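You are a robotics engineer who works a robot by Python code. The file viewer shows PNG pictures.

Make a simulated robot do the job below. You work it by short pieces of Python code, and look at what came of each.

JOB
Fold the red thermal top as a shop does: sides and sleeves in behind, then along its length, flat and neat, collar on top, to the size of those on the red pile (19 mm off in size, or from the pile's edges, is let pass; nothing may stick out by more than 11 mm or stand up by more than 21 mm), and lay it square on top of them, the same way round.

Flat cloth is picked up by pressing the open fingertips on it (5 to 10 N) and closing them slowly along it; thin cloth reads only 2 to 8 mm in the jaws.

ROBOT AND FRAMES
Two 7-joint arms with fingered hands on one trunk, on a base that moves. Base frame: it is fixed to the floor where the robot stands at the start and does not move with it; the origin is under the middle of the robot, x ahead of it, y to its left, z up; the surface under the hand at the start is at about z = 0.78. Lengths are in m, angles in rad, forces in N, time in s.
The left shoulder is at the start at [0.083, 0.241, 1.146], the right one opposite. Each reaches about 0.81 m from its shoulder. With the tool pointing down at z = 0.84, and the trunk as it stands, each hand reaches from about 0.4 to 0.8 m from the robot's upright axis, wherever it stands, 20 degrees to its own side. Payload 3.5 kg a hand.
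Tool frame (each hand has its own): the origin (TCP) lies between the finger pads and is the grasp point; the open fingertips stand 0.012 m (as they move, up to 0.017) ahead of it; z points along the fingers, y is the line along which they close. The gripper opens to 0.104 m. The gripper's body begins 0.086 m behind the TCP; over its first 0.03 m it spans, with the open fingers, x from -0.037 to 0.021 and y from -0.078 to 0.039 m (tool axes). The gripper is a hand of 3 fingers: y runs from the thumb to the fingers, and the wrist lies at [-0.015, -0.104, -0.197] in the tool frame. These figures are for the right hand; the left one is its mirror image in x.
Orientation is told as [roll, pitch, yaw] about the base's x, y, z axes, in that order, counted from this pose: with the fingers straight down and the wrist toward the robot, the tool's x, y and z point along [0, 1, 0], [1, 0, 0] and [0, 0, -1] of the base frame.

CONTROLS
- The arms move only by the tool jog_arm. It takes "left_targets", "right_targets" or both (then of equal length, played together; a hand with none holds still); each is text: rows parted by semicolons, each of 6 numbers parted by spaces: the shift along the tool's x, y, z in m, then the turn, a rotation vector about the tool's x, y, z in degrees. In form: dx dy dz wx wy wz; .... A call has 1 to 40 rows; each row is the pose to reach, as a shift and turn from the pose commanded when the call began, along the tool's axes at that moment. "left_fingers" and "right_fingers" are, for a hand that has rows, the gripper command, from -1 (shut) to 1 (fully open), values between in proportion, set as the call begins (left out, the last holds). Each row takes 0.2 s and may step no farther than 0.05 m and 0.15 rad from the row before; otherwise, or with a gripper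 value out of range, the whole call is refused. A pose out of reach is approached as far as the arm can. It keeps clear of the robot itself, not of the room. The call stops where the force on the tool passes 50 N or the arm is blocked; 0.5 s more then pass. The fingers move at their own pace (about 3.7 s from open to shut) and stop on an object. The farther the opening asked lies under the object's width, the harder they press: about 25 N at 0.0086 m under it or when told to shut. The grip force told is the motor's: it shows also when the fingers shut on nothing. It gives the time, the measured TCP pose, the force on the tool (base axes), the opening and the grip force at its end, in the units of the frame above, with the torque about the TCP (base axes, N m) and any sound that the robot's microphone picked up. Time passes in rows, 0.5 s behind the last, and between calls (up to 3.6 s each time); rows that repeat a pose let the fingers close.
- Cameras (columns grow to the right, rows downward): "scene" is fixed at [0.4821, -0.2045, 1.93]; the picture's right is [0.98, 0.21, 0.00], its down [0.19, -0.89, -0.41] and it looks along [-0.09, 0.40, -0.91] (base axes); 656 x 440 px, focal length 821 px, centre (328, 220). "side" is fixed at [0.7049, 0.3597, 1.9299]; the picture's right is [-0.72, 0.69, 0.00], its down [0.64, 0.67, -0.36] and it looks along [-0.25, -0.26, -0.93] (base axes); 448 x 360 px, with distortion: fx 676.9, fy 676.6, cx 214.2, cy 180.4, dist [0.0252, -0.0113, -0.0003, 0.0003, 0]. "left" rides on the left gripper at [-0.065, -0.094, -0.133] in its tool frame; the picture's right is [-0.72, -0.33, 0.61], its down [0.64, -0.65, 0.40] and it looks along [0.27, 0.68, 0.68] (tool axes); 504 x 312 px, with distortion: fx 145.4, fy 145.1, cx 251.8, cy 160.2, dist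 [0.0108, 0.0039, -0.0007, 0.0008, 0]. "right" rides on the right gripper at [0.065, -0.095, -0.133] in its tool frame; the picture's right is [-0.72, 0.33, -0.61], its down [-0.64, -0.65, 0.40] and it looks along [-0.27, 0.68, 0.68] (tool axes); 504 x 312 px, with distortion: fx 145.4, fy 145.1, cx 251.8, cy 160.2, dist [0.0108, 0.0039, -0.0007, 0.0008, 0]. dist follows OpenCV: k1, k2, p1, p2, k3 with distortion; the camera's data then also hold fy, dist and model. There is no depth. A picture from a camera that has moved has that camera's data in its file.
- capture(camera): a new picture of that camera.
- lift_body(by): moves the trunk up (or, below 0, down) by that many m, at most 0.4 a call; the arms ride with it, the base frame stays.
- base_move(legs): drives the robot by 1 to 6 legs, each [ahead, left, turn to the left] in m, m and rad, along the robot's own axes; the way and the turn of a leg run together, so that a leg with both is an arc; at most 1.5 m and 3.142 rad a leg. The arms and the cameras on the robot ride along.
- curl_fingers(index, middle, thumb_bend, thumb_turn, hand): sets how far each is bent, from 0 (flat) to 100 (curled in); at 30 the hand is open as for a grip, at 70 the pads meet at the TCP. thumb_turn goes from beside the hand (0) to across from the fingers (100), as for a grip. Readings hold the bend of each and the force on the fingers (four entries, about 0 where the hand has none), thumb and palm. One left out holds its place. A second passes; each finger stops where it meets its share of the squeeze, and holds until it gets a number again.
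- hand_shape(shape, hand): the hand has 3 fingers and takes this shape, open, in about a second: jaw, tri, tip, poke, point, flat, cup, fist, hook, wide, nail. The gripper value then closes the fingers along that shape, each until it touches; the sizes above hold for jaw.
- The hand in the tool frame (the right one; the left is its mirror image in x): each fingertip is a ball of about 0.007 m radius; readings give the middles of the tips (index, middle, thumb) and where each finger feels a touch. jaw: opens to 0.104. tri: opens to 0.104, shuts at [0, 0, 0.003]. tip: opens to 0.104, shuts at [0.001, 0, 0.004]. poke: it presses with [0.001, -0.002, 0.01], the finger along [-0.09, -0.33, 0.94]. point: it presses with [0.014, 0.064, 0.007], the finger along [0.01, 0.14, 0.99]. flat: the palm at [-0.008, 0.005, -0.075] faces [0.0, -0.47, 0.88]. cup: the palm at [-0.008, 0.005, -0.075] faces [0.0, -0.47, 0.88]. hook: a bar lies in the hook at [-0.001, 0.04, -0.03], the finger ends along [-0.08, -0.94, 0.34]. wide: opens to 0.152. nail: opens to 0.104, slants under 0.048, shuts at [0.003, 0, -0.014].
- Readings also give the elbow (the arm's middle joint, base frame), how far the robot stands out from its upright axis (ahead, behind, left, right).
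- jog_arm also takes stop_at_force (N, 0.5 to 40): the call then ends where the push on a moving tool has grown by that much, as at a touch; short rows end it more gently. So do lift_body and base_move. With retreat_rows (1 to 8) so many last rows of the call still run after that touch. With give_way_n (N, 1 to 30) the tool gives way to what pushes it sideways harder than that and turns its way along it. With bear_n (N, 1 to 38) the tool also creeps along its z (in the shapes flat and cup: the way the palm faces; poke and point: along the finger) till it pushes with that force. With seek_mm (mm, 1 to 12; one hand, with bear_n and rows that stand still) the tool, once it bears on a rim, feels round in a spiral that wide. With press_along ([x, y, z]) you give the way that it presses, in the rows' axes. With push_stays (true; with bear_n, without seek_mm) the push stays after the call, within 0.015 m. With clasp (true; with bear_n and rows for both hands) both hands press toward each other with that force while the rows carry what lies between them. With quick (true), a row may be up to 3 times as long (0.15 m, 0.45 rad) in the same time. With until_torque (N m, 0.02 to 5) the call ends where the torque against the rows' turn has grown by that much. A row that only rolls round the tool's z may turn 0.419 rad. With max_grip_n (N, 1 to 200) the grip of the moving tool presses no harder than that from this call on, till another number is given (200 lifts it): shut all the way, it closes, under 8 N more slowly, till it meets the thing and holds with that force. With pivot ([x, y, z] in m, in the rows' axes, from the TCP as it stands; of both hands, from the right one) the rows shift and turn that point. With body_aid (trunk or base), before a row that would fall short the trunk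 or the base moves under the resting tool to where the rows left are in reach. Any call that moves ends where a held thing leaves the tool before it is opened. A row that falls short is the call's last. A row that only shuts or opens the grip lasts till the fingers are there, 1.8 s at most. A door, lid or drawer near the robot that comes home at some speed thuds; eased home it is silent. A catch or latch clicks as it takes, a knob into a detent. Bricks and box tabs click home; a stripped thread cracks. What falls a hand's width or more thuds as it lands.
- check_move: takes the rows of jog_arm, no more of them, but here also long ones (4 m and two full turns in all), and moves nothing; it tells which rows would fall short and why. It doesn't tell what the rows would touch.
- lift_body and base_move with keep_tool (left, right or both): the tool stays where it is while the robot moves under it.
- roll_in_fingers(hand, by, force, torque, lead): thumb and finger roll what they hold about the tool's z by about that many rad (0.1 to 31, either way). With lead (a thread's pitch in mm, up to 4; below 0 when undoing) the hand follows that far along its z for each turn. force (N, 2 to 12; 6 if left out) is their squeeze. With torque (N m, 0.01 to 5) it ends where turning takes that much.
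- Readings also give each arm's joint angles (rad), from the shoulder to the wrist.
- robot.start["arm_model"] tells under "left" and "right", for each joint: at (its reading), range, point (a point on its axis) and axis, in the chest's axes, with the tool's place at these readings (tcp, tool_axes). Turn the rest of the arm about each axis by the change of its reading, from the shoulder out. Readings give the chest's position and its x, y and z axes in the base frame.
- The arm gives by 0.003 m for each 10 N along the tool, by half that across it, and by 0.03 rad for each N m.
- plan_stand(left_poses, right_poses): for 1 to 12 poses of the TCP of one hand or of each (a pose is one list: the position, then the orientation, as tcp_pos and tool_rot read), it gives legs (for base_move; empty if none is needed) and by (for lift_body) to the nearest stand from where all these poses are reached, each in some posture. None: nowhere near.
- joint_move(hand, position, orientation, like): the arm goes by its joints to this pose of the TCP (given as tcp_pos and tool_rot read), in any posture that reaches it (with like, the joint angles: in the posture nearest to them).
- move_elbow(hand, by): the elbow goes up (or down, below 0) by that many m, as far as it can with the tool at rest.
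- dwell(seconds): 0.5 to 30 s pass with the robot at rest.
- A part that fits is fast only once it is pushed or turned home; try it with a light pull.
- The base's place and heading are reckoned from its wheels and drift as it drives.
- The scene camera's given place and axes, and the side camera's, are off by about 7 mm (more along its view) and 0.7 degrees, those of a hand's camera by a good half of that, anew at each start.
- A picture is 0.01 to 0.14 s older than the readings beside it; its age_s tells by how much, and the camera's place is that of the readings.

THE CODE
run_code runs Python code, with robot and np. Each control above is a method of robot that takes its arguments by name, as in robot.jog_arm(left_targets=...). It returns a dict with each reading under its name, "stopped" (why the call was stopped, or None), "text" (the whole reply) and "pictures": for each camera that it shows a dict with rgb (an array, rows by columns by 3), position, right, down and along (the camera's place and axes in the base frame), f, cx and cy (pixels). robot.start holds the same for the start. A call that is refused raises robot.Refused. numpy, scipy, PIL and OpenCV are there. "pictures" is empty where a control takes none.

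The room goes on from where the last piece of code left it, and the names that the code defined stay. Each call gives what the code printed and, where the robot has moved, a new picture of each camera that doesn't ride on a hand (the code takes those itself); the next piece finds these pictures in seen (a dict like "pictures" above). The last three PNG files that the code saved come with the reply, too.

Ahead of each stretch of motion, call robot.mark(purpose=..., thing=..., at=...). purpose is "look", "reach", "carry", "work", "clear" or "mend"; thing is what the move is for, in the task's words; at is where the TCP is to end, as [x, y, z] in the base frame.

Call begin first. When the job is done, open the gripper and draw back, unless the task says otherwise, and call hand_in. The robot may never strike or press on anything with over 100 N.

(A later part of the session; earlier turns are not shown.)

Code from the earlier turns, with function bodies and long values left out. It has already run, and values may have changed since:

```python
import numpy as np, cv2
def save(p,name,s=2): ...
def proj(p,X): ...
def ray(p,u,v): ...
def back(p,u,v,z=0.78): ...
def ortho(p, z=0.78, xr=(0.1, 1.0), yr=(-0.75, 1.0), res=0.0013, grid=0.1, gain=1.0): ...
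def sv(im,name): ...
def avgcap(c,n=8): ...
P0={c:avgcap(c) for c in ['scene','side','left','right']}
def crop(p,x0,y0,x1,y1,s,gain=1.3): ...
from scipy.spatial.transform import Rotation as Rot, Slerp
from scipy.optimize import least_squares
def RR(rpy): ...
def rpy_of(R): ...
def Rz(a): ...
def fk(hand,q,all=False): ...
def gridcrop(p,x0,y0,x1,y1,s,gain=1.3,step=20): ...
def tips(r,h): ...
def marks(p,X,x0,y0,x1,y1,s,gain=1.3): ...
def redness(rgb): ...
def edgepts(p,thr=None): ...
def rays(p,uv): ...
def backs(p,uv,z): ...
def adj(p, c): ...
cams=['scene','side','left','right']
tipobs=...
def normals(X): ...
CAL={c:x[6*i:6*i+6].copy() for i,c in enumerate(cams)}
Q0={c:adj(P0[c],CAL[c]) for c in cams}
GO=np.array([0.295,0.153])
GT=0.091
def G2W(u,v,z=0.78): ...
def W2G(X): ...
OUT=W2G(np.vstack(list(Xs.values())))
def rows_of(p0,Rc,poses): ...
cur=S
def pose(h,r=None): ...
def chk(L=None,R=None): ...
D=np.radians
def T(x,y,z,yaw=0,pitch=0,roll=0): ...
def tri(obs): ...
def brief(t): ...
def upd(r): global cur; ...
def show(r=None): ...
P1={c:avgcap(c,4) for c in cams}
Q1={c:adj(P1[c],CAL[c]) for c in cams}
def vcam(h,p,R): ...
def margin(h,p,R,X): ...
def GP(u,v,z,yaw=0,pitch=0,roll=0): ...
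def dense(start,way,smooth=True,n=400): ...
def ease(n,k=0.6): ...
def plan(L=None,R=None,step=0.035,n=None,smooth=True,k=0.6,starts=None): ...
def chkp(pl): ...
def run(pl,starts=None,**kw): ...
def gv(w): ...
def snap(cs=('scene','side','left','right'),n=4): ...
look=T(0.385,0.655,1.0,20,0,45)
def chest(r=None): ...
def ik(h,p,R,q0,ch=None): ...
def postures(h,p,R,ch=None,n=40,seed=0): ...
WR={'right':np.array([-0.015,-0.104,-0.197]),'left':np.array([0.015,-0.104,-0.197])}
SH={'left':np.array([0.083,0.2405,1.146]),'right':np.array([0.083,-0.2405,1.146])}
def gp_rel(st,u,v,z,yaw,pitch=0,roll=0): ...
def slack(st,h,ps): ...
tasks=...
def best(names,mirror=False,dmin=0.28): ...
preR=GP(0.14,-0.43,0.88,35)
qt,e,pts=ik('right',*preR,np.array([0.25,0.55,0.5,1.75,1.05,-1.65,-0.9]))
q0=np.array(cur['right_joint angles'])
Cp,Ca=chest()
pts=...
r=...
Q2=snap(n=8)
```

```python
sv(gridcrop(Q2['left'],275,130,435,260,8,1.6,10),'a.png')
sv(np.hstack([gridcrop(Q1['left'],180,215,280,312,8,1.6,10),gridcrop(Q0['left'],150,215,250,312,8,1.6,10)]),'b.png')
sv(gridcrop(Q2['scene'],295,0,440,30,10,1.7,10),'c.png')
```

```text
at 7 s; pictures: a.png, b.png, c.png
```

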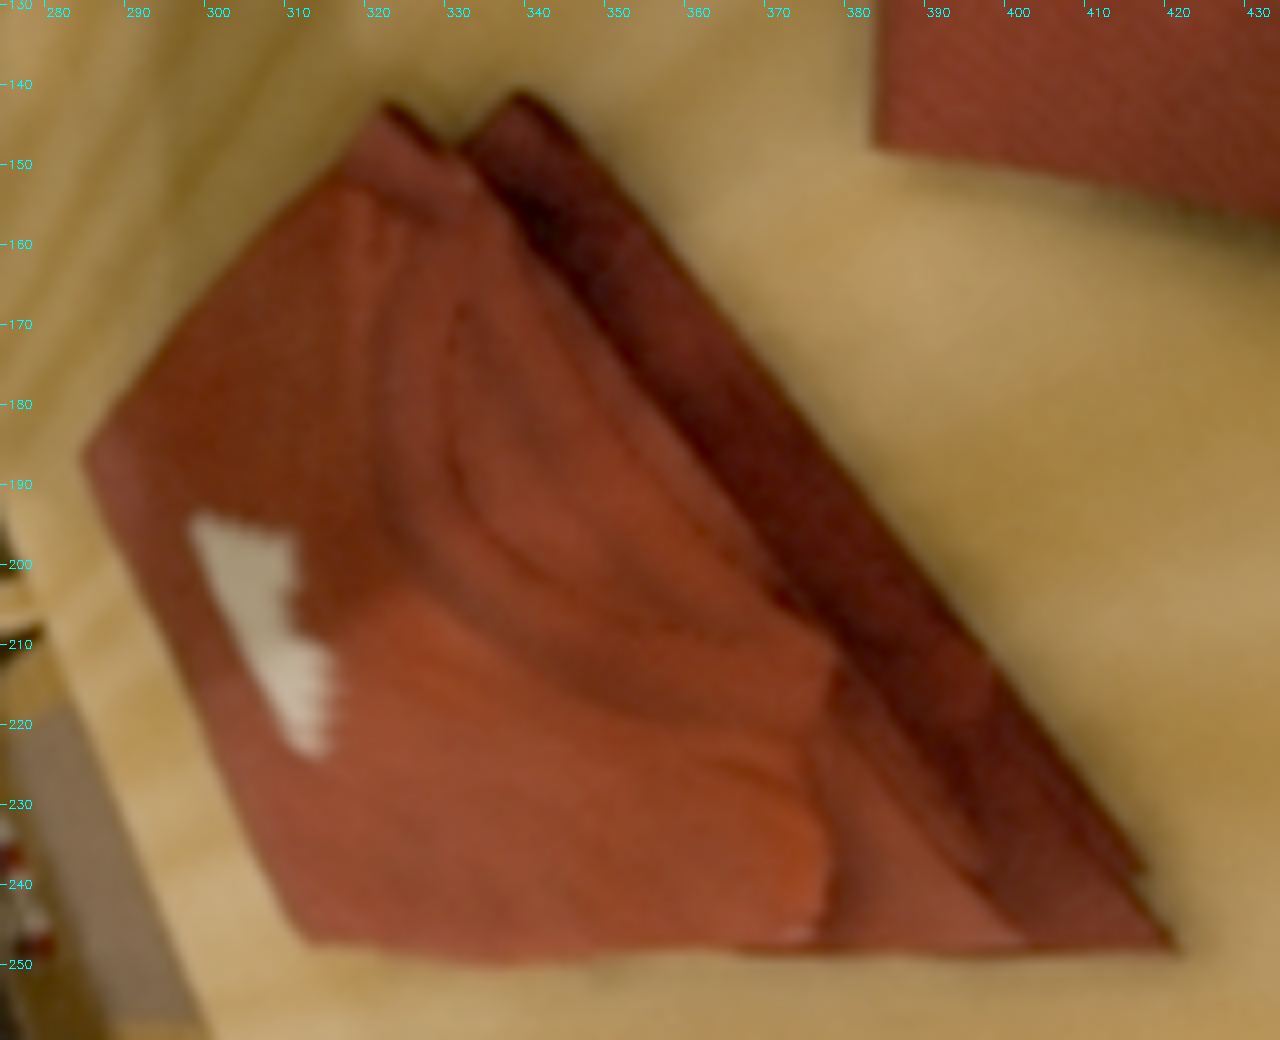

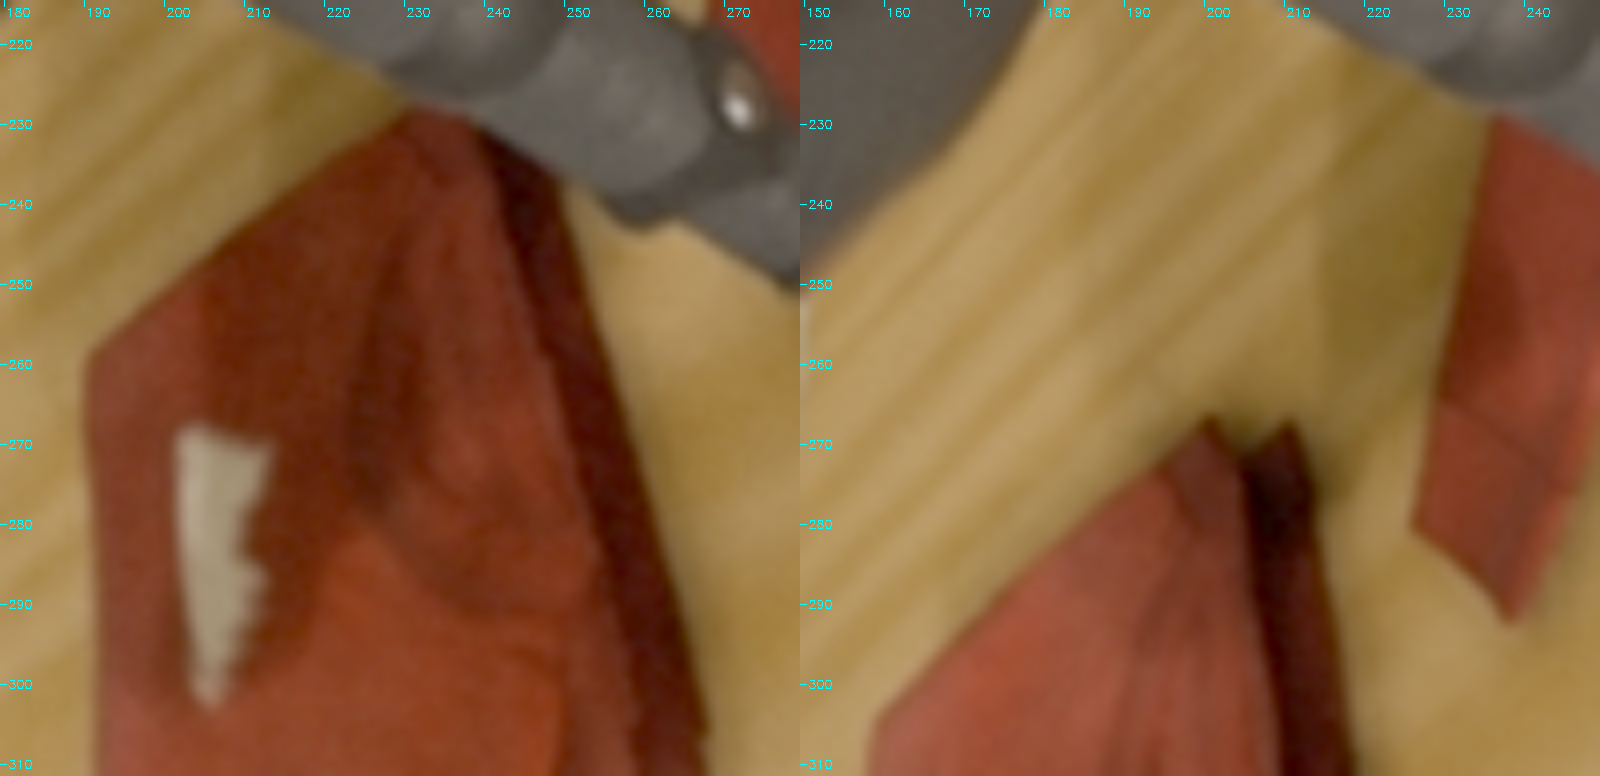

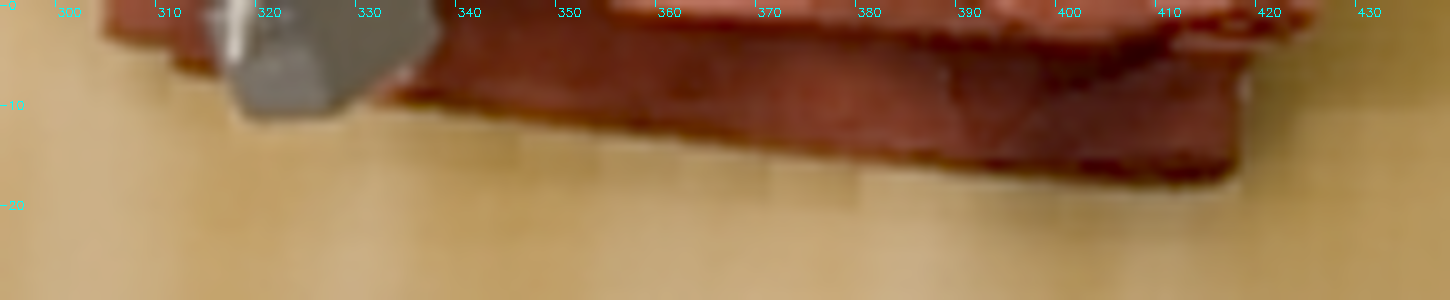

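```python
def tg(name,obs):
    X,e=tri(obs); print(name,X,'G',W2G(X).round(3),np.abs(e).max())
a,b,c,s=Q0['left'],Q1['left'],Q2['left'],Q2['scene']
tg('fold far',[(a,(159.3,304.5)),(b,(190.5,259)),(c,(284.7,186.5))])
tg('hem far upper',[(a,(201,267)),(c,(322.7,142.3))])
tg('hem far lower',[(a,(210.5,267)),(c,(339.5,141)),(s,(418,17.5))])
tg('hem near lower',[(c,(422,248.7)),(s,(304.7,3.5))])
tg('hem near lowest',[(c,(418.3,239)),(s,(311.5,6.5)),(b,(268,306))])
tg('print far',[(b,(202,267.7)),(c,(298.3,193.7))])
tg('print near',[(b,(205.7,303.5)),(c,(314.5,224.3))])
tg('print peak',[(b,(214,270)),(c,(311.7,196.7))])
tg('collar tip near',[(c,(379,211)),(s,(355.5,1))])
for z in (0.815,0.82,0.825):
    print(z,[W2G(back(c,*uv,z)).round(3).tolist() for uv in [(312.5,247.5),(337,250),(376,247.5),(403,248),(317,152)]])
# base drift: outline of the top seen by the hand cameras now
for Q in (Q1,Q2):
  for h in ('left','right'):
    e=edgepts(Q[h]); X=W2G(backs(Q[h],e,0.782)); N,ok,t=normals(OUT); d,j=t.query(X); k=(d<0.01)&ok[j]
    A=np.c_[N[j[k]],(N[j[k]]*np.c_[-X[k,1],X[k,0]]).sum(1)]; r_=((OUT[j[k]]-X[k])*N[j[k]]).sum(1)
    print(h,k.sum(),np.linalg.lstsq(A,r_,rcond=None)[0].round(4),r_.std().round(4))
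sv(gridcrop(Q2['right'],0,0,504,312,3),'a.png')
```

```text
fold far [0.434  0.911  0.8251] G [0.207 0.742] 1.2
hem far upper [0.4658 0.7203 0.7996] G [0.222 0.549] 0.3
hem far lower [0.4536 0.6985 0.7792] G [0.208 0.529] 1.5
hem near lower [0.2617 0.6658 0.8058] G [0.013 0.514] 1.7
hem near lowest [0.2707 0.6703 0.7953] G [0.023 0.517] 1.4
print far [0.3887 0.8331 0.8395] G [0.155 0.669] 0.3
print near [0.3118 0.8238 0.8382] G [0.078 0.666] 0.2
print peak [0.3672 0.7718 0.8497] G [0.128 0.61 ] 0.3
collar tip near [0.3651 0.4546 1.0933] G [0.097 0.294] nan
0.815 [[0.027, 0.764], [0.018, 0.668], [0.019, 0.571], [0.017, 0.53], [0.207, 0.563]]
0.82 [[0.028, 0.755], [0.019, 0.661], [0.02, 0.566], [0.018, 0.526], [0.204, 0.558]]
0.825 [[0.029, 0.746], [0.021, 0.654], [0.021, 0.56], [0.019, 0.522], [0.202, 0.553]]
left 332 [ 0.001  -0.0006 -0.0049] 0.0015
right 504 [ 0.001  -0.001  -0.0035] 0.0012
left 147 [ 0.0073 -0.0043  0.0086] 0.0027
right 389 [-0.0001  0.0003  0.0005] 0.0007
at 7 s; pictures: a.png
```

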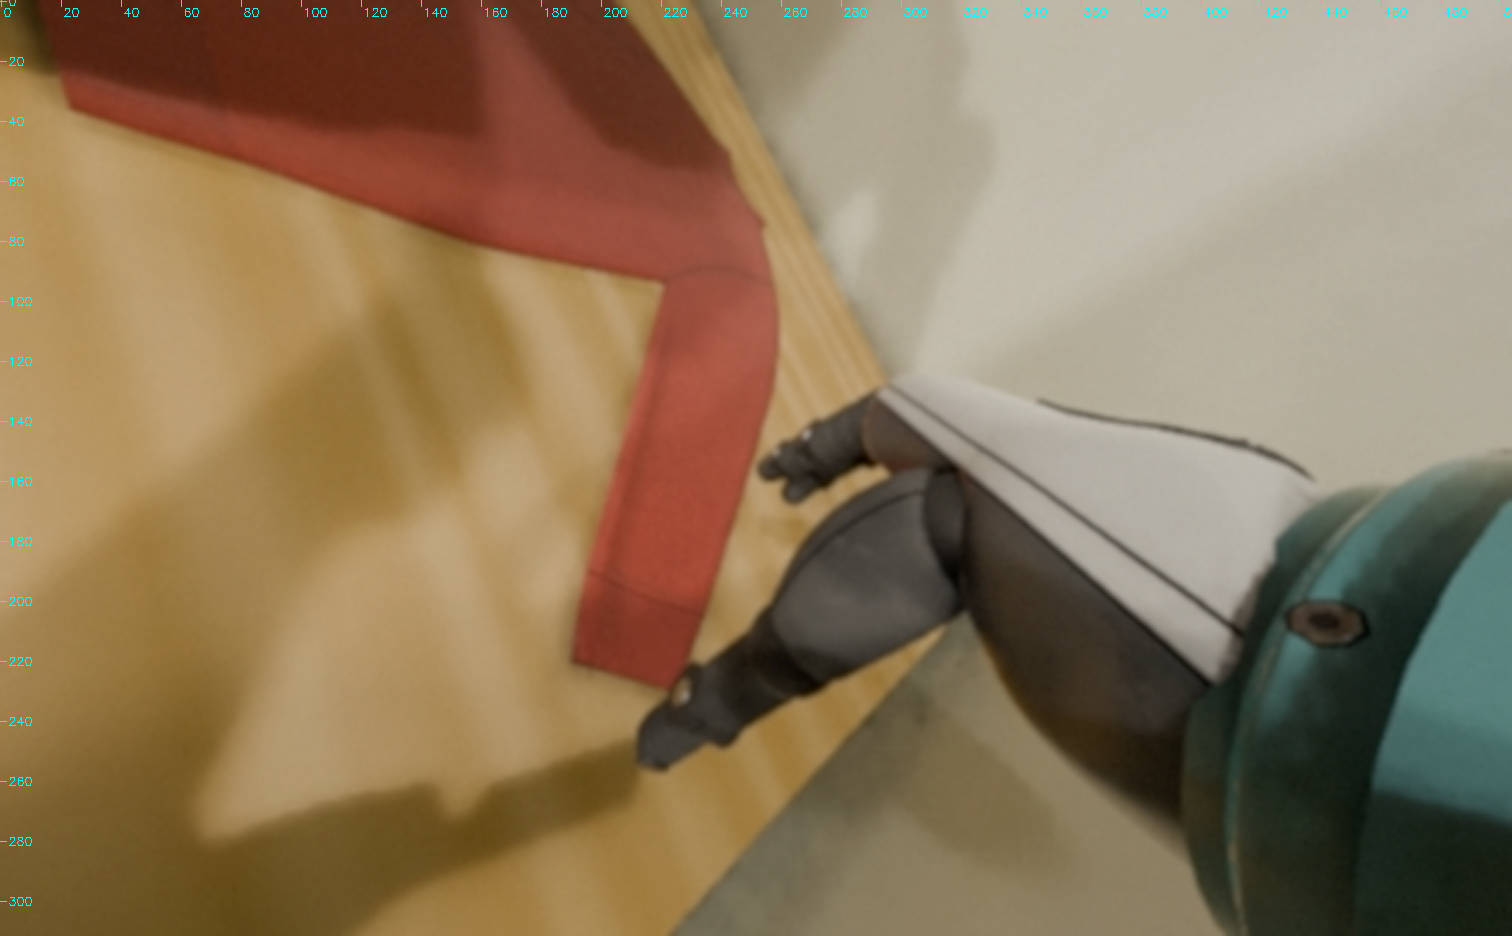

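```python
def unadj(q,c):
    B=np.stack([q['right'],q['down'],q['along']],1); A=B@Rot.from_rotvec(c[3:6]).as_matrix().T
    p=dict(q); p['position']=q['position']-A@c[:3]; p['right'],p['down'],p['along']=A.T; return p
def drift(q,d):
    p=dict(q); R=Rz(d[2]); o=np.array([0.005,0.13,0])
    p['position']=R@(q['position']-o)+o+[d[0],d[1],0]
    for k in('right','down','along'): p[k]=R@q[k]
    return p
RAW={('scene',0):P0['scene'],('side',0):P0['side'],('left',0):P0['left'],('right',0):P0['right'],('left',1):P1['left'],('right',1):P1['right'],
     ('left',2):unadj(Q2['left'],CAL['left']),('right',2):unadj(Q2['right'],CAL['right']),('scene',2):unadj(Q2['scene'],CAL['scene']),('side',2):unadj(Q2['side'],CAL['side'])}
EE={}
for k,p in RAW.items():
    e=edgepts(p); X=W2G(backs(adj(p,CAL[k[0]]),e,0.782))
    keep=(np.abs(X[:,1])<0.495)&(X[:,0]>0.01)&(X[:,0]<0.5)
    # leave out the raised inner edges of the sleeves
    a=np.abs(X[:,1]); inner=(a>0.195)&(X[:,0]<0.266-(a-0.188)*0.626+0.02)
    EE[k]=e[keep&~inner]
def cam(k,x):
    i=cams.index(k[0]); q=adj(RAW[k],x[6*i:6*i+6])
    if k[1]>0 and i>=2: q=drift(q,x[25:28])
    return q
# table edges: front (u), left end (v), back (u)
tedge=[(('scene',2),'f',[(250.3,40),(215,240),(178.5,430)]),]
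pile={'ff':[(('left',0),(159.3,304.5)),(('left',1),(190.5,259)),(('left',2),(284.7,186.5))],
 'hu':[(('left',0),(201,267)),(('left',2),(322.7,142.3)),(('scene',2),(426,2))],
 'hl':[(('left',0),(210.5,267)),(('left',2),(339.5,141)),(('scene',2),(418,17.5))],
 'hn':[(('left',2),(422,248.7)),(('scene',2),(304.7,3.5))],
 'hn2':[(('left',2),(418.3,239)),(('scene',2),(311.5,6.5)),(('left',1),(268,306))],
 'pf':[(('left',1),(202,267.7)),(('left',2),(298.3,193.7))],
 'pn':[(('left',1),(205.7,303.5)),(('left',2),(314.5,224.3))]}
pk=list(pile)
x=np.r_[np.concatenate([CAL[c] for c in cams]),0,0,0,0,np.concatenate([tri([(cam(k,np.r_[np.concatenate([CAL[c] for c in cams]),0,0,0,0]),uv) for k,uv in pile[n]])[0] for n in pk])]
prs=[(('side',2),('scene',2))]+[((h,i),(c,2)) for h in('left','right') for i in range(3) for c in('scene','side')]
for it in range(5):
    Xs={k:backs(cam(k,x),EE[k],0.782+x[24])[:,:2] for k in RAW}; M=[]
    for a,b in prs:
        N,ok,t=normals(Xs[b]); d,j=t.query(Xs[a]); k=(d<(0.008 if it<2 else 0.004))&ok[j]; M.append((a,b,np.where(k)[0],j[k],N[j[k]]))
    def res(x):
        Q={k:cam(k,x) for k in RAW}; Xs={k:backs(Q[k],EE[k],0.782+x[24])[:,:2] for k in RAW}
        r=[((Xs[a][i]-Xs[b][j])*N).sum(1)/(0.004 if a[0]=='side' else 0.007) for a,b,i,j,N in M]
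        r+=[(proj(Q[(c,0)],X)-uv)/(1.2 if c in('scene','side') else 1.0) for c,X,uv in tipobs]
        for i,n in enumerate(pk): r+=[(proj(Q[k],x[28+3*i:31+3*i])-uv)/0.8 for k,uv in pile[n]]
        for i,c in enumerate(cams):
            s=1 if i<2 else 0.55
            r+=[x[6*i:6*i+3]/(np.array([.004,.004,.007])*s),x[6*i+3:6*i+6]/(0.008*s)]
        r.append([x[24]/0.005]); r.append(x[25:28]/[0.003,0.003,0.005]); return np.concatenate(r)
    x=least_squares(res,x,loss='soft_l1').x
print(x[:24].reshape(4,6).round(4),x[24:28].round(4))
for i,n in enumerate(pk): X=x[28+3*i:31+3*i]; print(n,X.round(3),W2G(X).round(3))
Xs={k:backs(cam(k,x),EE[k],0.782+x[24])[:,:2] for k in RAW}
for a,b,i,j,N in M:
    if len(i): print(a,b,len(i),np.sqrt(np.mean((((Xs[a][i]-Xs[b][j])*N).sum(1))**2)).round(4))
XC=x.copy(); c=cam(('left',2),x)
for z in (0.81,0.82,0.83):
    print(z,[W2G(back(c,*uv,z)).round(3).tolist() for uv in [(284.7,186.5),(312.5,247.5),(337,250),(376,247.5),(403,248),(317,152),(379,211),(334,151)]])
print('table front',[W2G(back(c,*uv,0.78)).round(3).tolist() for uv in [(310,280),(376,297),(420,310)]],'left end',[W2G(back(c,*uv,0.78)).round(3).tolist() for uv in [(254,140),(285,220)]])
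```

```text
[[ 0.0045  0.008   0.0012  0.0005  0.0008  0.0006]
 [ 0.0023 -0.0023 -0.006   0.0009  0.0083 -0.0009]
 [ 0.0002 -0.0011 -0.0043 -0.002   0.0017 -0.0066]
 [ 0.0015 -0.      0.0025  0.0036  0.0043 -0.0071]] [-0.0004  0.0004 -0.0001 -0.0021]
ff [0.431 0.905 0.829] [0.204 0.737]
hu [0.46  0.707 0.812] [0.214 0.536]
hl [0.451 0.695 0.784] [0.205 0.526]
hn [0.255 0.682 0.785] [0.008 0.53 ]
hn2 [0.269 0.674 0.79 ] [0.021 0.521]
pf [0.39  0.841 0.834] [0.157 0.677]
pn [0.311 0.832 0.832] [0.078 0.675]
('side', 2) ('scene', 2) 218 0.0003
('left', 0) ('scene', 2) 335 0.0007
('left', 0) ('side', 2) 386 0.0006
('left', 1) ('scene', 2) 284 0.0005
('left', 1) ('side', 2) 159 0.0005
('left', 2) ('scene', 2) 166 0.0003
('right', 0) ('scene', 2) 304 0.0004
('right', 0) ('side', 2) 205 0.0006
('right', 1) ('scene', 2) 392 0.0005
('right', 1) ('side', 2) 255 0.0005
('right', 2) ('scene', 2) 190 0.0006
('right', 2) ('side', 2) 289 0.0005
0.81 [[0.215, 0.774], [0.026, 0.773], [0.017, 0.674], [0.018, 0.574], [0.016, 0.533], [0.211, 0.567], [0.067, 0.528], [0.185, 0.529]]
0.82 [[0.209, 0.756], [0.028, 0.754], [0.02, 0.66], [0.021, 0.564], [0.019, 0.524], [0.206, 0.557], [0.067, 0.52], [0.181, 0.521]]
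0.83 [[0.203, 0.737], [0.03, 0.736], [0.022, 0.645], [0.023, 0.554], [0.022, 0.516], [0.2, 0.547], [0.068, 0.511], [0.177, 0.512]]
table front [[-0.076, 0.943], [-0.072, 0.676], [-0.072, 0.601]] left end [[0.563, 0.936], [0.128, 0.95]]
at 7 s; pictures: none, as the robot has not moved
```

```python
CAL={c:XC[6*i:6*i+6].copy() for i,c in enumerate(cams)}
DR=XC[25:28].copy()
def snap(cs=('scene','side','left','right'),n=4):
    return {c:adj(avgcap(c,n),CAL[c]) for c in cs}
def gortho(p,z=0.785,ur=(-0.1,0.55),vr=(-0.5,0.55),res=0.00075,grid=0.05,gain=1.5):
    q=dict(p); R=Rz(-GT); q['position']=R@(p['position']-np.r_[GO,0])
    for k in('right','down','along'): q[k]=R@p[k]
    return ortho(q,z,ur,vr,res,grid,gain)
Qs=snap(('scene','side'))
print('cuff',W2G(back(Qs['scene'],381,37.7,0.782)).round(4),W2G(back(Qs['scene'],353,52.5,0.785)).round(4), cur['left_fingertips'])
gL=GP(0.146,0.433,0.809,-55)
pl=plan(L=[GP(0.143,0.44,0.88,-45),gL],step=0.04); print(len(pl['left']),chkp(pl))
robot.mark(purpose='reach',thing='left sleeve of the red thermal top',at=[float(a) for a in gL[0]])
r=run(pl); print(r['left_joint angles'],W2G(r['left_elbow']),r['left_elbow'],r['left_fingertips'])
Q3=snap(('left','scene'))
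sv(gridcrop(Q3['left'],100,60,420,312,4,1.5),'a.png')
sv(marks(Q3['scene'],tips(cur,'left'),280,0,480,140,6),'b.png')
```

```text
cuff [0.1458 0.4759] [0.1021 0.438 ] [[-0.0059, 0.0282, 0.0038], [0.0109, 0.0278, 0.0042], [0.0004, -0.0284, 0.0033]]
15 every row is in reach
t 10.7 stopped None base [0.0048, 0.1306, 0.094] chest [0.0686, 0.1372, 1.1494]
  left [0.4017 0.5965 0.8083] G [0.1466 0.432 ] rot [ -0.1  -0.4 -49.8] F [-0.1, 0.2, 0.3] w 0.0403 gf 0.1 ff [0.0, 0.1, 0.0, 0.0, 0.1, 0.0]
  right [ 0.4739 -0.262   0.8799] G [ 0.1404 -0.4295] rot [ 0.  -0.1 40.2] F [0.3, 0.2, -0.6] w 0.1038 gf 0.0 ff [0.0, 0.0, 0.1, 0.0, 0.1, 0.0]
[0.707, 1.452, -0.895, 1.634, 2.066, -0.833, -1.134] [-0.16241787  0.54200225] [0.084, 0.678, 1.105] [[-0.0059, 0.0282, 0.0038], [0.0109, 0.0278, 0.0042], [0.0004, -0.0284, 0.0033]]
at 11 s; pictures: scene, side, a.png, b.png
```

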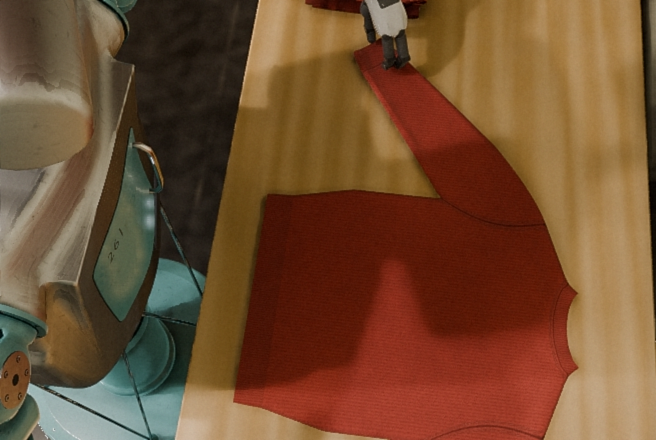

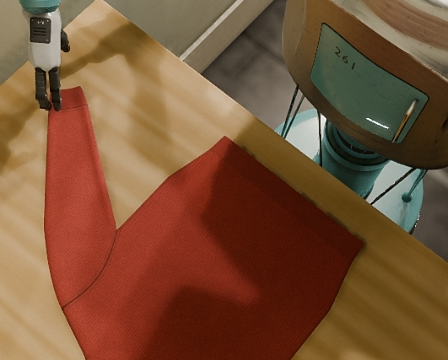

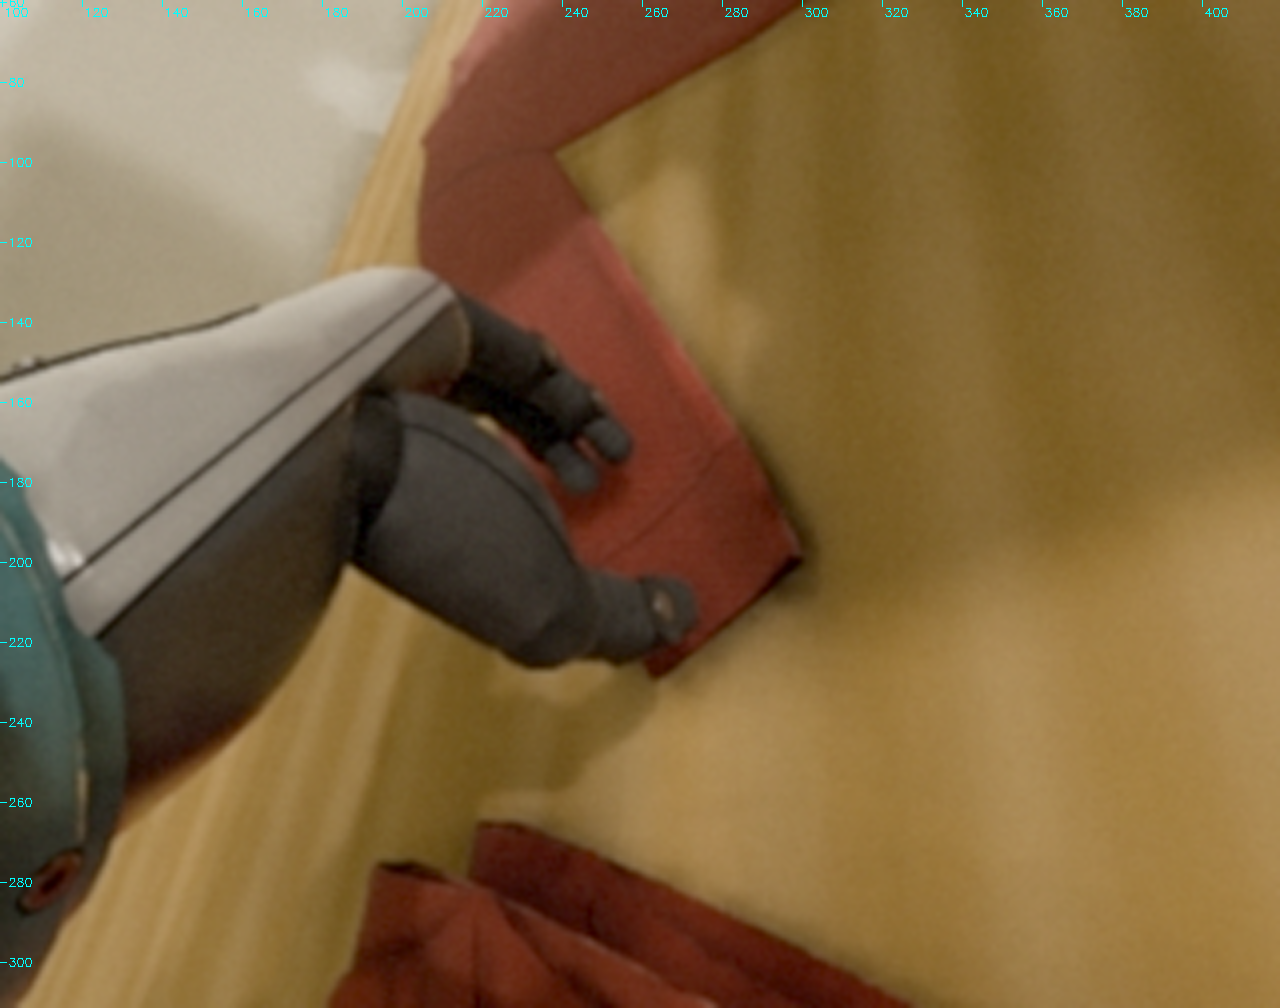

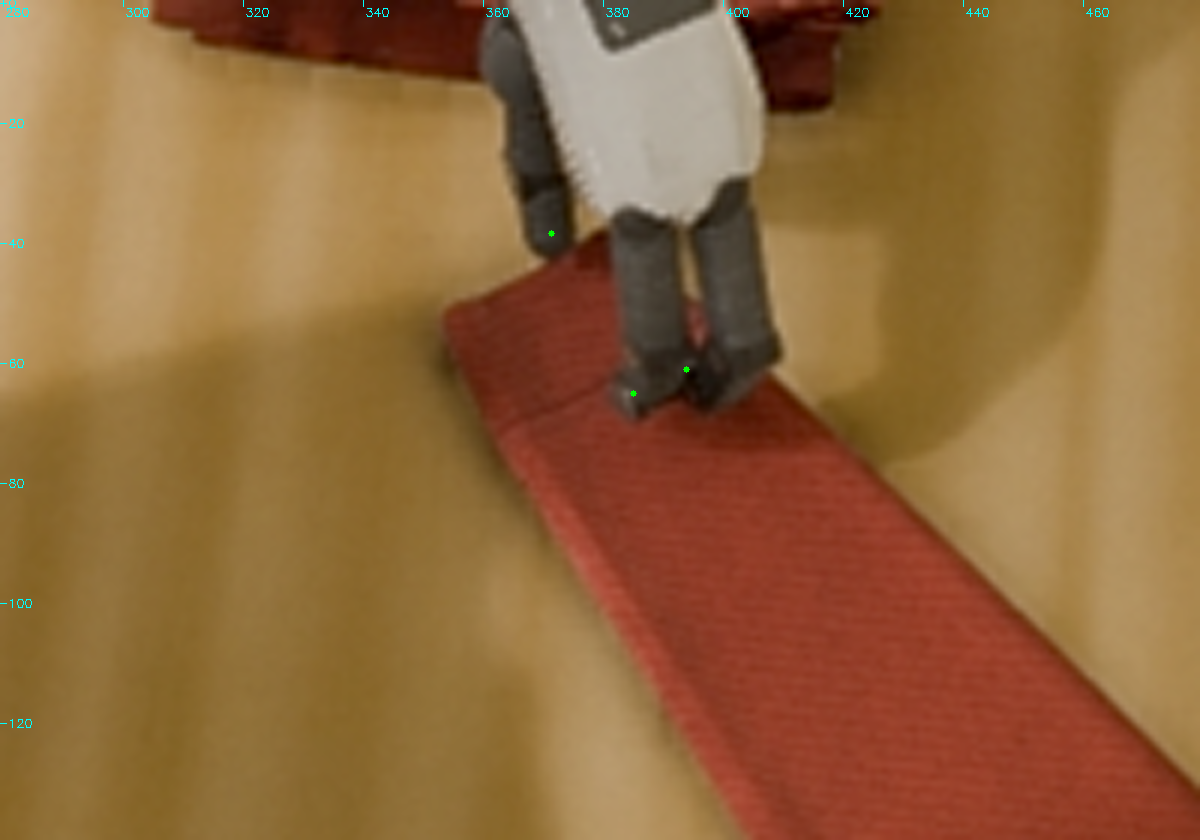

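```python
p,R=pose('left')
R=GP(0,0,0,-55)[1]
pl={'left':[(p+[0,0,-d],R) for d in (0.005,0.009,0.011,0.011,0.011,0.011)]}
r=run(pl,bear_n=7); print(r['text'])
Q4=snap(('left','scene'))
sv(gridcrop(Q4['left'],180,120,340,260,8,1.5),'a.png')
```

```text
t 12.4 stopped None base [0.0048, 0.1306, 0.094] chest [0.0681, 0.1368, 1.1494]
  left [0.4026 0.5963 0.7928] G [0.1474 0.4317] rot [  0.2   0.1 -49.7] F [-1.4, -0.6, 6.5] w 0.0428 gf 0.1 ff [0.0, 0.0, 0.1, 0.1, 0.1, 0.0]
  right [ 0.4735 -0.2622  0.8797] G [ 0.14   -0.4297] rot [ 0.1 -0.1 40.2] F [0.3, 0.2, -1.2] w 0.1038 gf 0.1 ff [0.0, 0.0, 0.0, 0.0, 0.0, 0.1]
left_mean force [-0.93, -0.45, 7.98]
right_mean force [0.23, 0.14, -1.08]
time: 12.4
left_tcp_pos: [0.4026, 0.5963, 0.7928]
left_tool_rot: [0.003, 0.002, -0.867]
left_wrist_force: [-1.4, -0.6, 6.5]
left_mean force: [-0.93, -0.45, 7.98]
left_ft_torque: [-0.06, -0.05, 0.0]
left_grip_width: 0.0428
left_grip_force: 0.1
left_shape: jaw
left_bend: [54.0, 54.0, 52.0, 100.0]
left_finger forces: [0.0, 0.0, 0.1, 0.1, 0.1, 0.0]
left_fingertips: [[-0.0059, 0.0282, 0.0038], [0.0109, 0.0278, 0.0042], [0.0004, -0.0284, 0.0033]]
left_joint angles: [0.691, 1.422, -0.904, 1.609, 2.042, -0.812, -1.143]
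left_elbow: [0.088, 0.677, 1.096]
right_tcp_pos: [0.4735, -0.2622, 0.8797]
right_tool_rot: [0.002, -0.002, 0.702]
right_wrist_force: [0.3, 0.2, -1.2]
right_mean force: [0.23, 0.14, -1.08]
right_ft_torque: [0.04, 0.0, 0.0]
right_grip_width: 0.1038
right_grip_force: 0.1
right_shape: jaw
right_bend: [30.0, 30.0, 30.0, 97.0]
right_finger forces: [0.0, 0.0, 0.0, 0.0, 0.0, 0.1]
right_fingertips: [[0.0063, 0.0578, 0.0033], [-0.0112, 0.0589, 0.004], [0.0003, -0.0592, 0.0015]]
right_joint angles: [0.298, 0.646, 0.527, 1.894, 1.117, -1.775, -0.642]
right_elbow: [0.179, -0.288, 0.918]
left joints allow a turn about the tool's z of: [2.443, -0.349]
trunk travel left (down, up): [-0.244, 0.511]
robot x, y, heading: [0.0048, 0.1306, 0.094]
stands out: [0.5, 0.24, 0.6, 0.56]
chest position: [0.0681, 0.1368, 1.1494]
chest axes: [[0.9802, 0.0888, -0.1768], [-0.0902, 0.9959, 0.0003], [0.1761, 0.0156, 0.9843]]
at 12 s; pictures: scene, side, a.png
```

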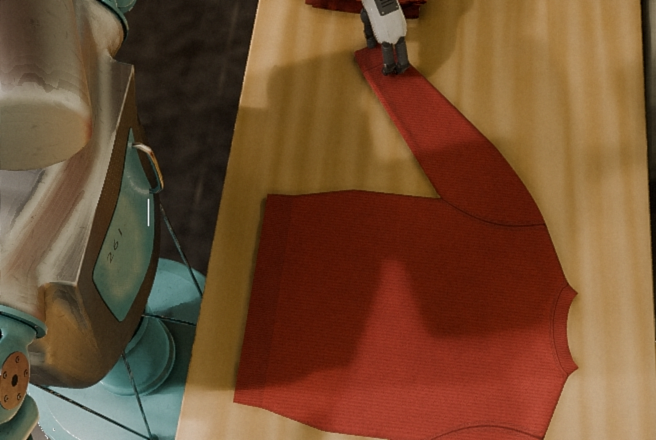

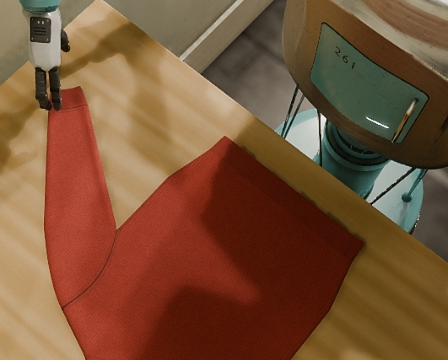

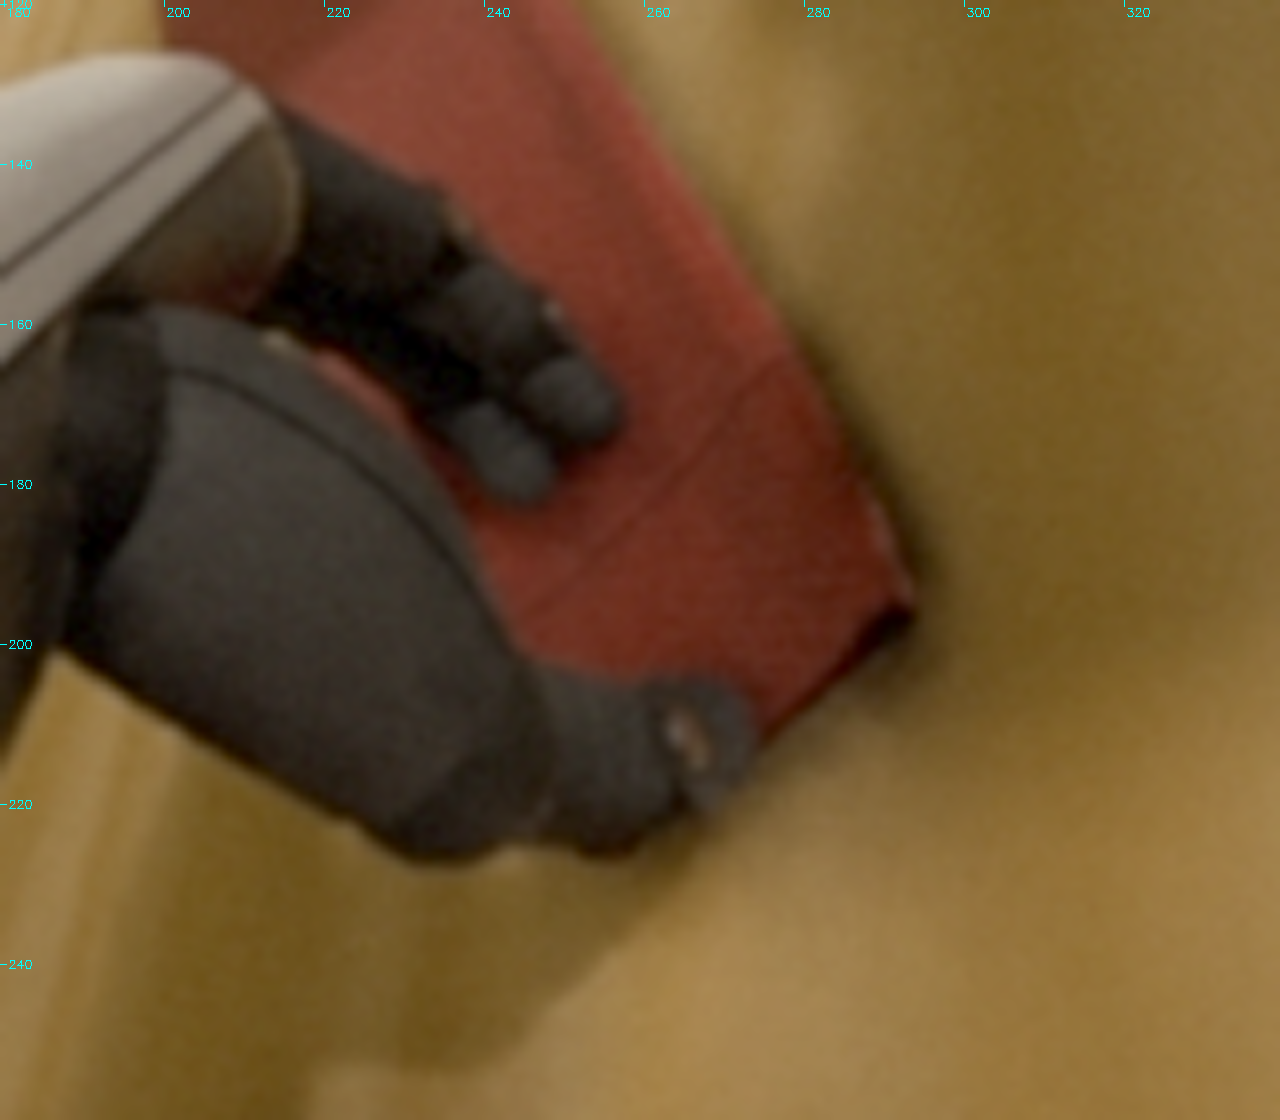

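```python
def pinchrows(dy,n=7,extra=3,dx=0):
    return '; '.join(f'{dx*min(1,(i+1)/n):.4f} {dy*min(1,(i+1)/n):.4f} 0 0 0 0' for i in range(n+extra))
r=upd(robot.jog_arm(left_targets=pinchrows(0.016),left_fingers=-1,bear_n=7)); show(); print(r['left_fingertips'])
Q4=snap(('left','scene'))
sv(gridcrop(Q4['left'],180,120,340,260,8,1.5),'a.png')
sv(marks(Q4['scene'],tips(cur,'left'),320,0,480,140,6),'b.png')
```

```text
t 14.9 stopped None base [0.0013, 0.1331, 0.092] chest [0.0681, 0.1369, 1.1495]
  left [0.4122 0.5844 0.7934] G [0.1559 0.419 ] rot [  0.4   0.2 -50.1] F [-1.2, 0.4, 6.2] w 0.0 gf 25.3 ff [0.0, 0.0, 0.0, 0.0, 0.1, 0.1]
  right [ 0.4736 -0.2621  0.8799] G [ 0.1401 -0.4296] rot [ 0.  -0.1 40.2] F [0.1, 0.0, -1.4] w 0.1038 gf 0.2 ff [0.1, 0.1, 0.0, 0.1, 0.1, 0.1]
left_mean force [-0.43, 0.68, 6.86]
right_mean force [0.2, 0.01, -1.2]
[[-0.0073, 0.0039, 0.0041], [0.0133, 0.0008, 0.0037], [0.0002, -0.0088, 0.0033]]
at 15 s; pictures: scene, side, a.png, b.png
```

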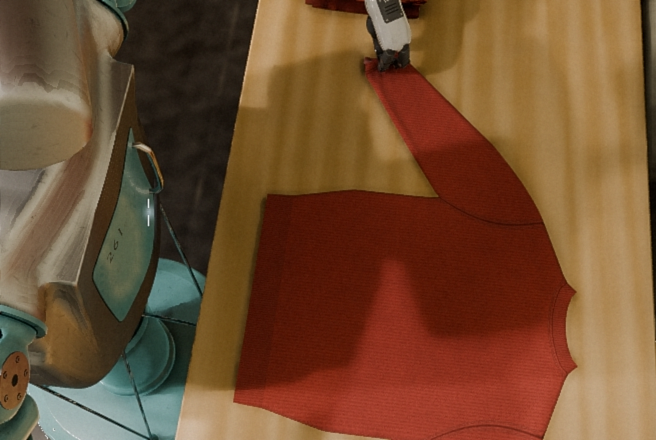

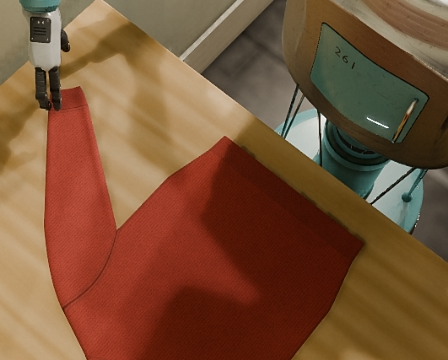

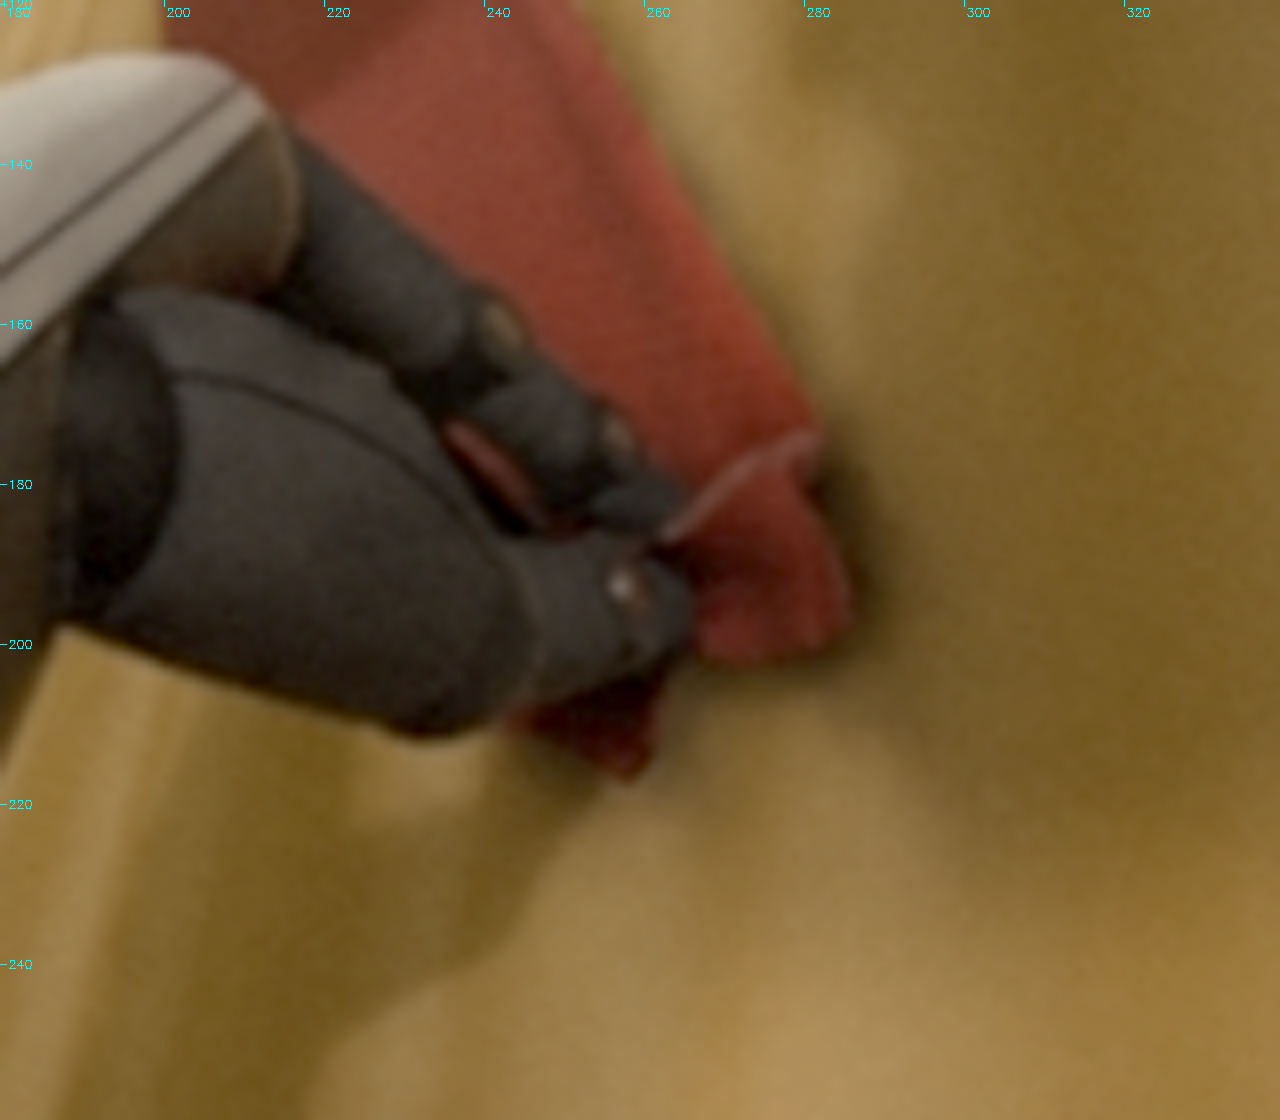

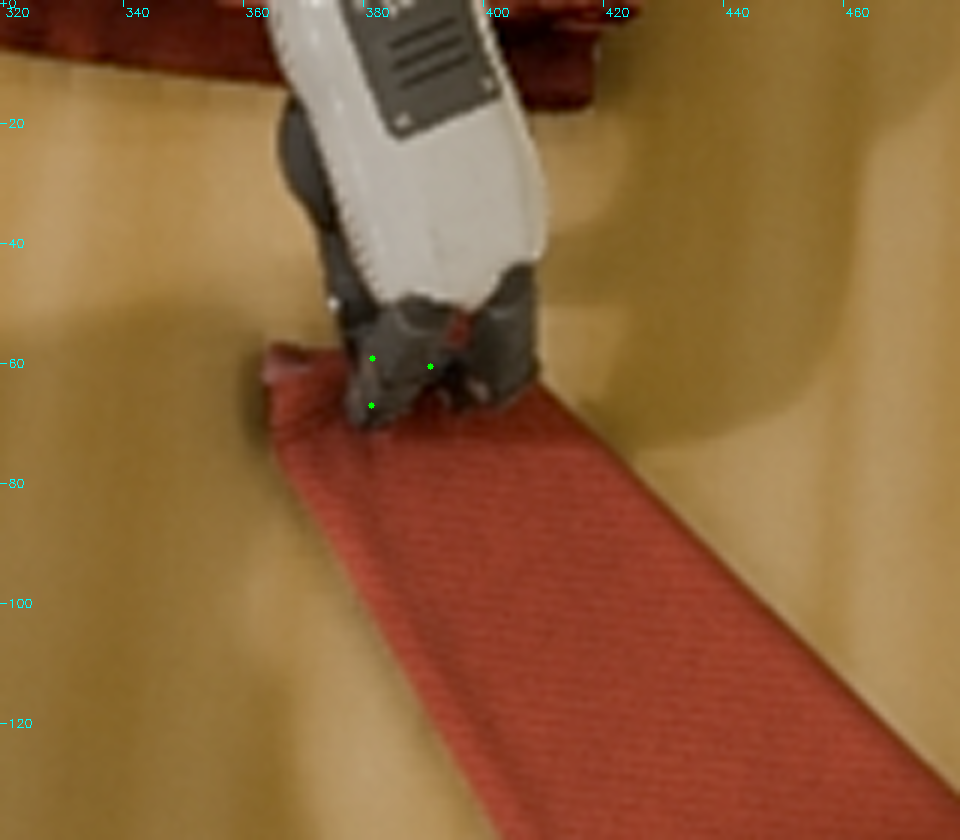

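```python
def sleeve_way(sg,g0,g1,yaw0,yaw1,pitch1,H=0.175,z1=0.812):
    out=[]
    for t,h in [(0.02,0.02),(0.12,0.075),(0.28,0.135),(0.5,H),(0.72,0.14),(0.9,0.07),(1.0,z1-0.793)]:
        g=np.array(g0)+(np.array(g1)-g0)*t
        out.append(GP(g[0],g[1],0.793+h,yaw0+(yaw1-yaw0)*t,pitch1*t**1.5))
    return out
wayL=sleeve_way(1,(0.156,0.419),(0.095,-0.012),-55,-130,25)
full=plan(L=wayL,step=0.028); print(len(full['left']),chkp(full))
robot.mark(purpose='work',thing='left sleeve of the red thermal top',at=[float(a) for a in wayL[-1][0]])
r=run(plan(L=wayL[:4],step=0.028,k=0.4))
Q4=snap(('left','scene','side','right'))
sv(gridcrop(Q4['left'],100,60,420,312,4,1.5),'a.png')
sv(gridcrop(Q4['right'],100,0,360,200,5,1.5),'b.png')
```

```text
21 every row is in reach
t 17.8 stopped None base [0.0013, 0.133, 0.092] chest [0.0684, 0.1374, 1.1493]
  left [0.4019 0.3676 0.9657] G [0.126 0.204] rot [  0.1   8.7 -87.1] F [0.0, 0.5, -0.5] w 0.0 gf 24.4 ff [0.1, 0.1, 0.1, 0.1, 0.0, 0.0]
  right [ 0.4738 -0.2619  0.8801] G [ 0.1404 -0.4294] rot [ 0.  -0.1 40.2] F [0.5, -0.4, -0.8] w 0.1038 gf 0.2 ff [0.0, 0.1, 0.1, 0.0, 0.0, 0.0]
at 19 s; pictures: scene, side, a.png, b.png
```

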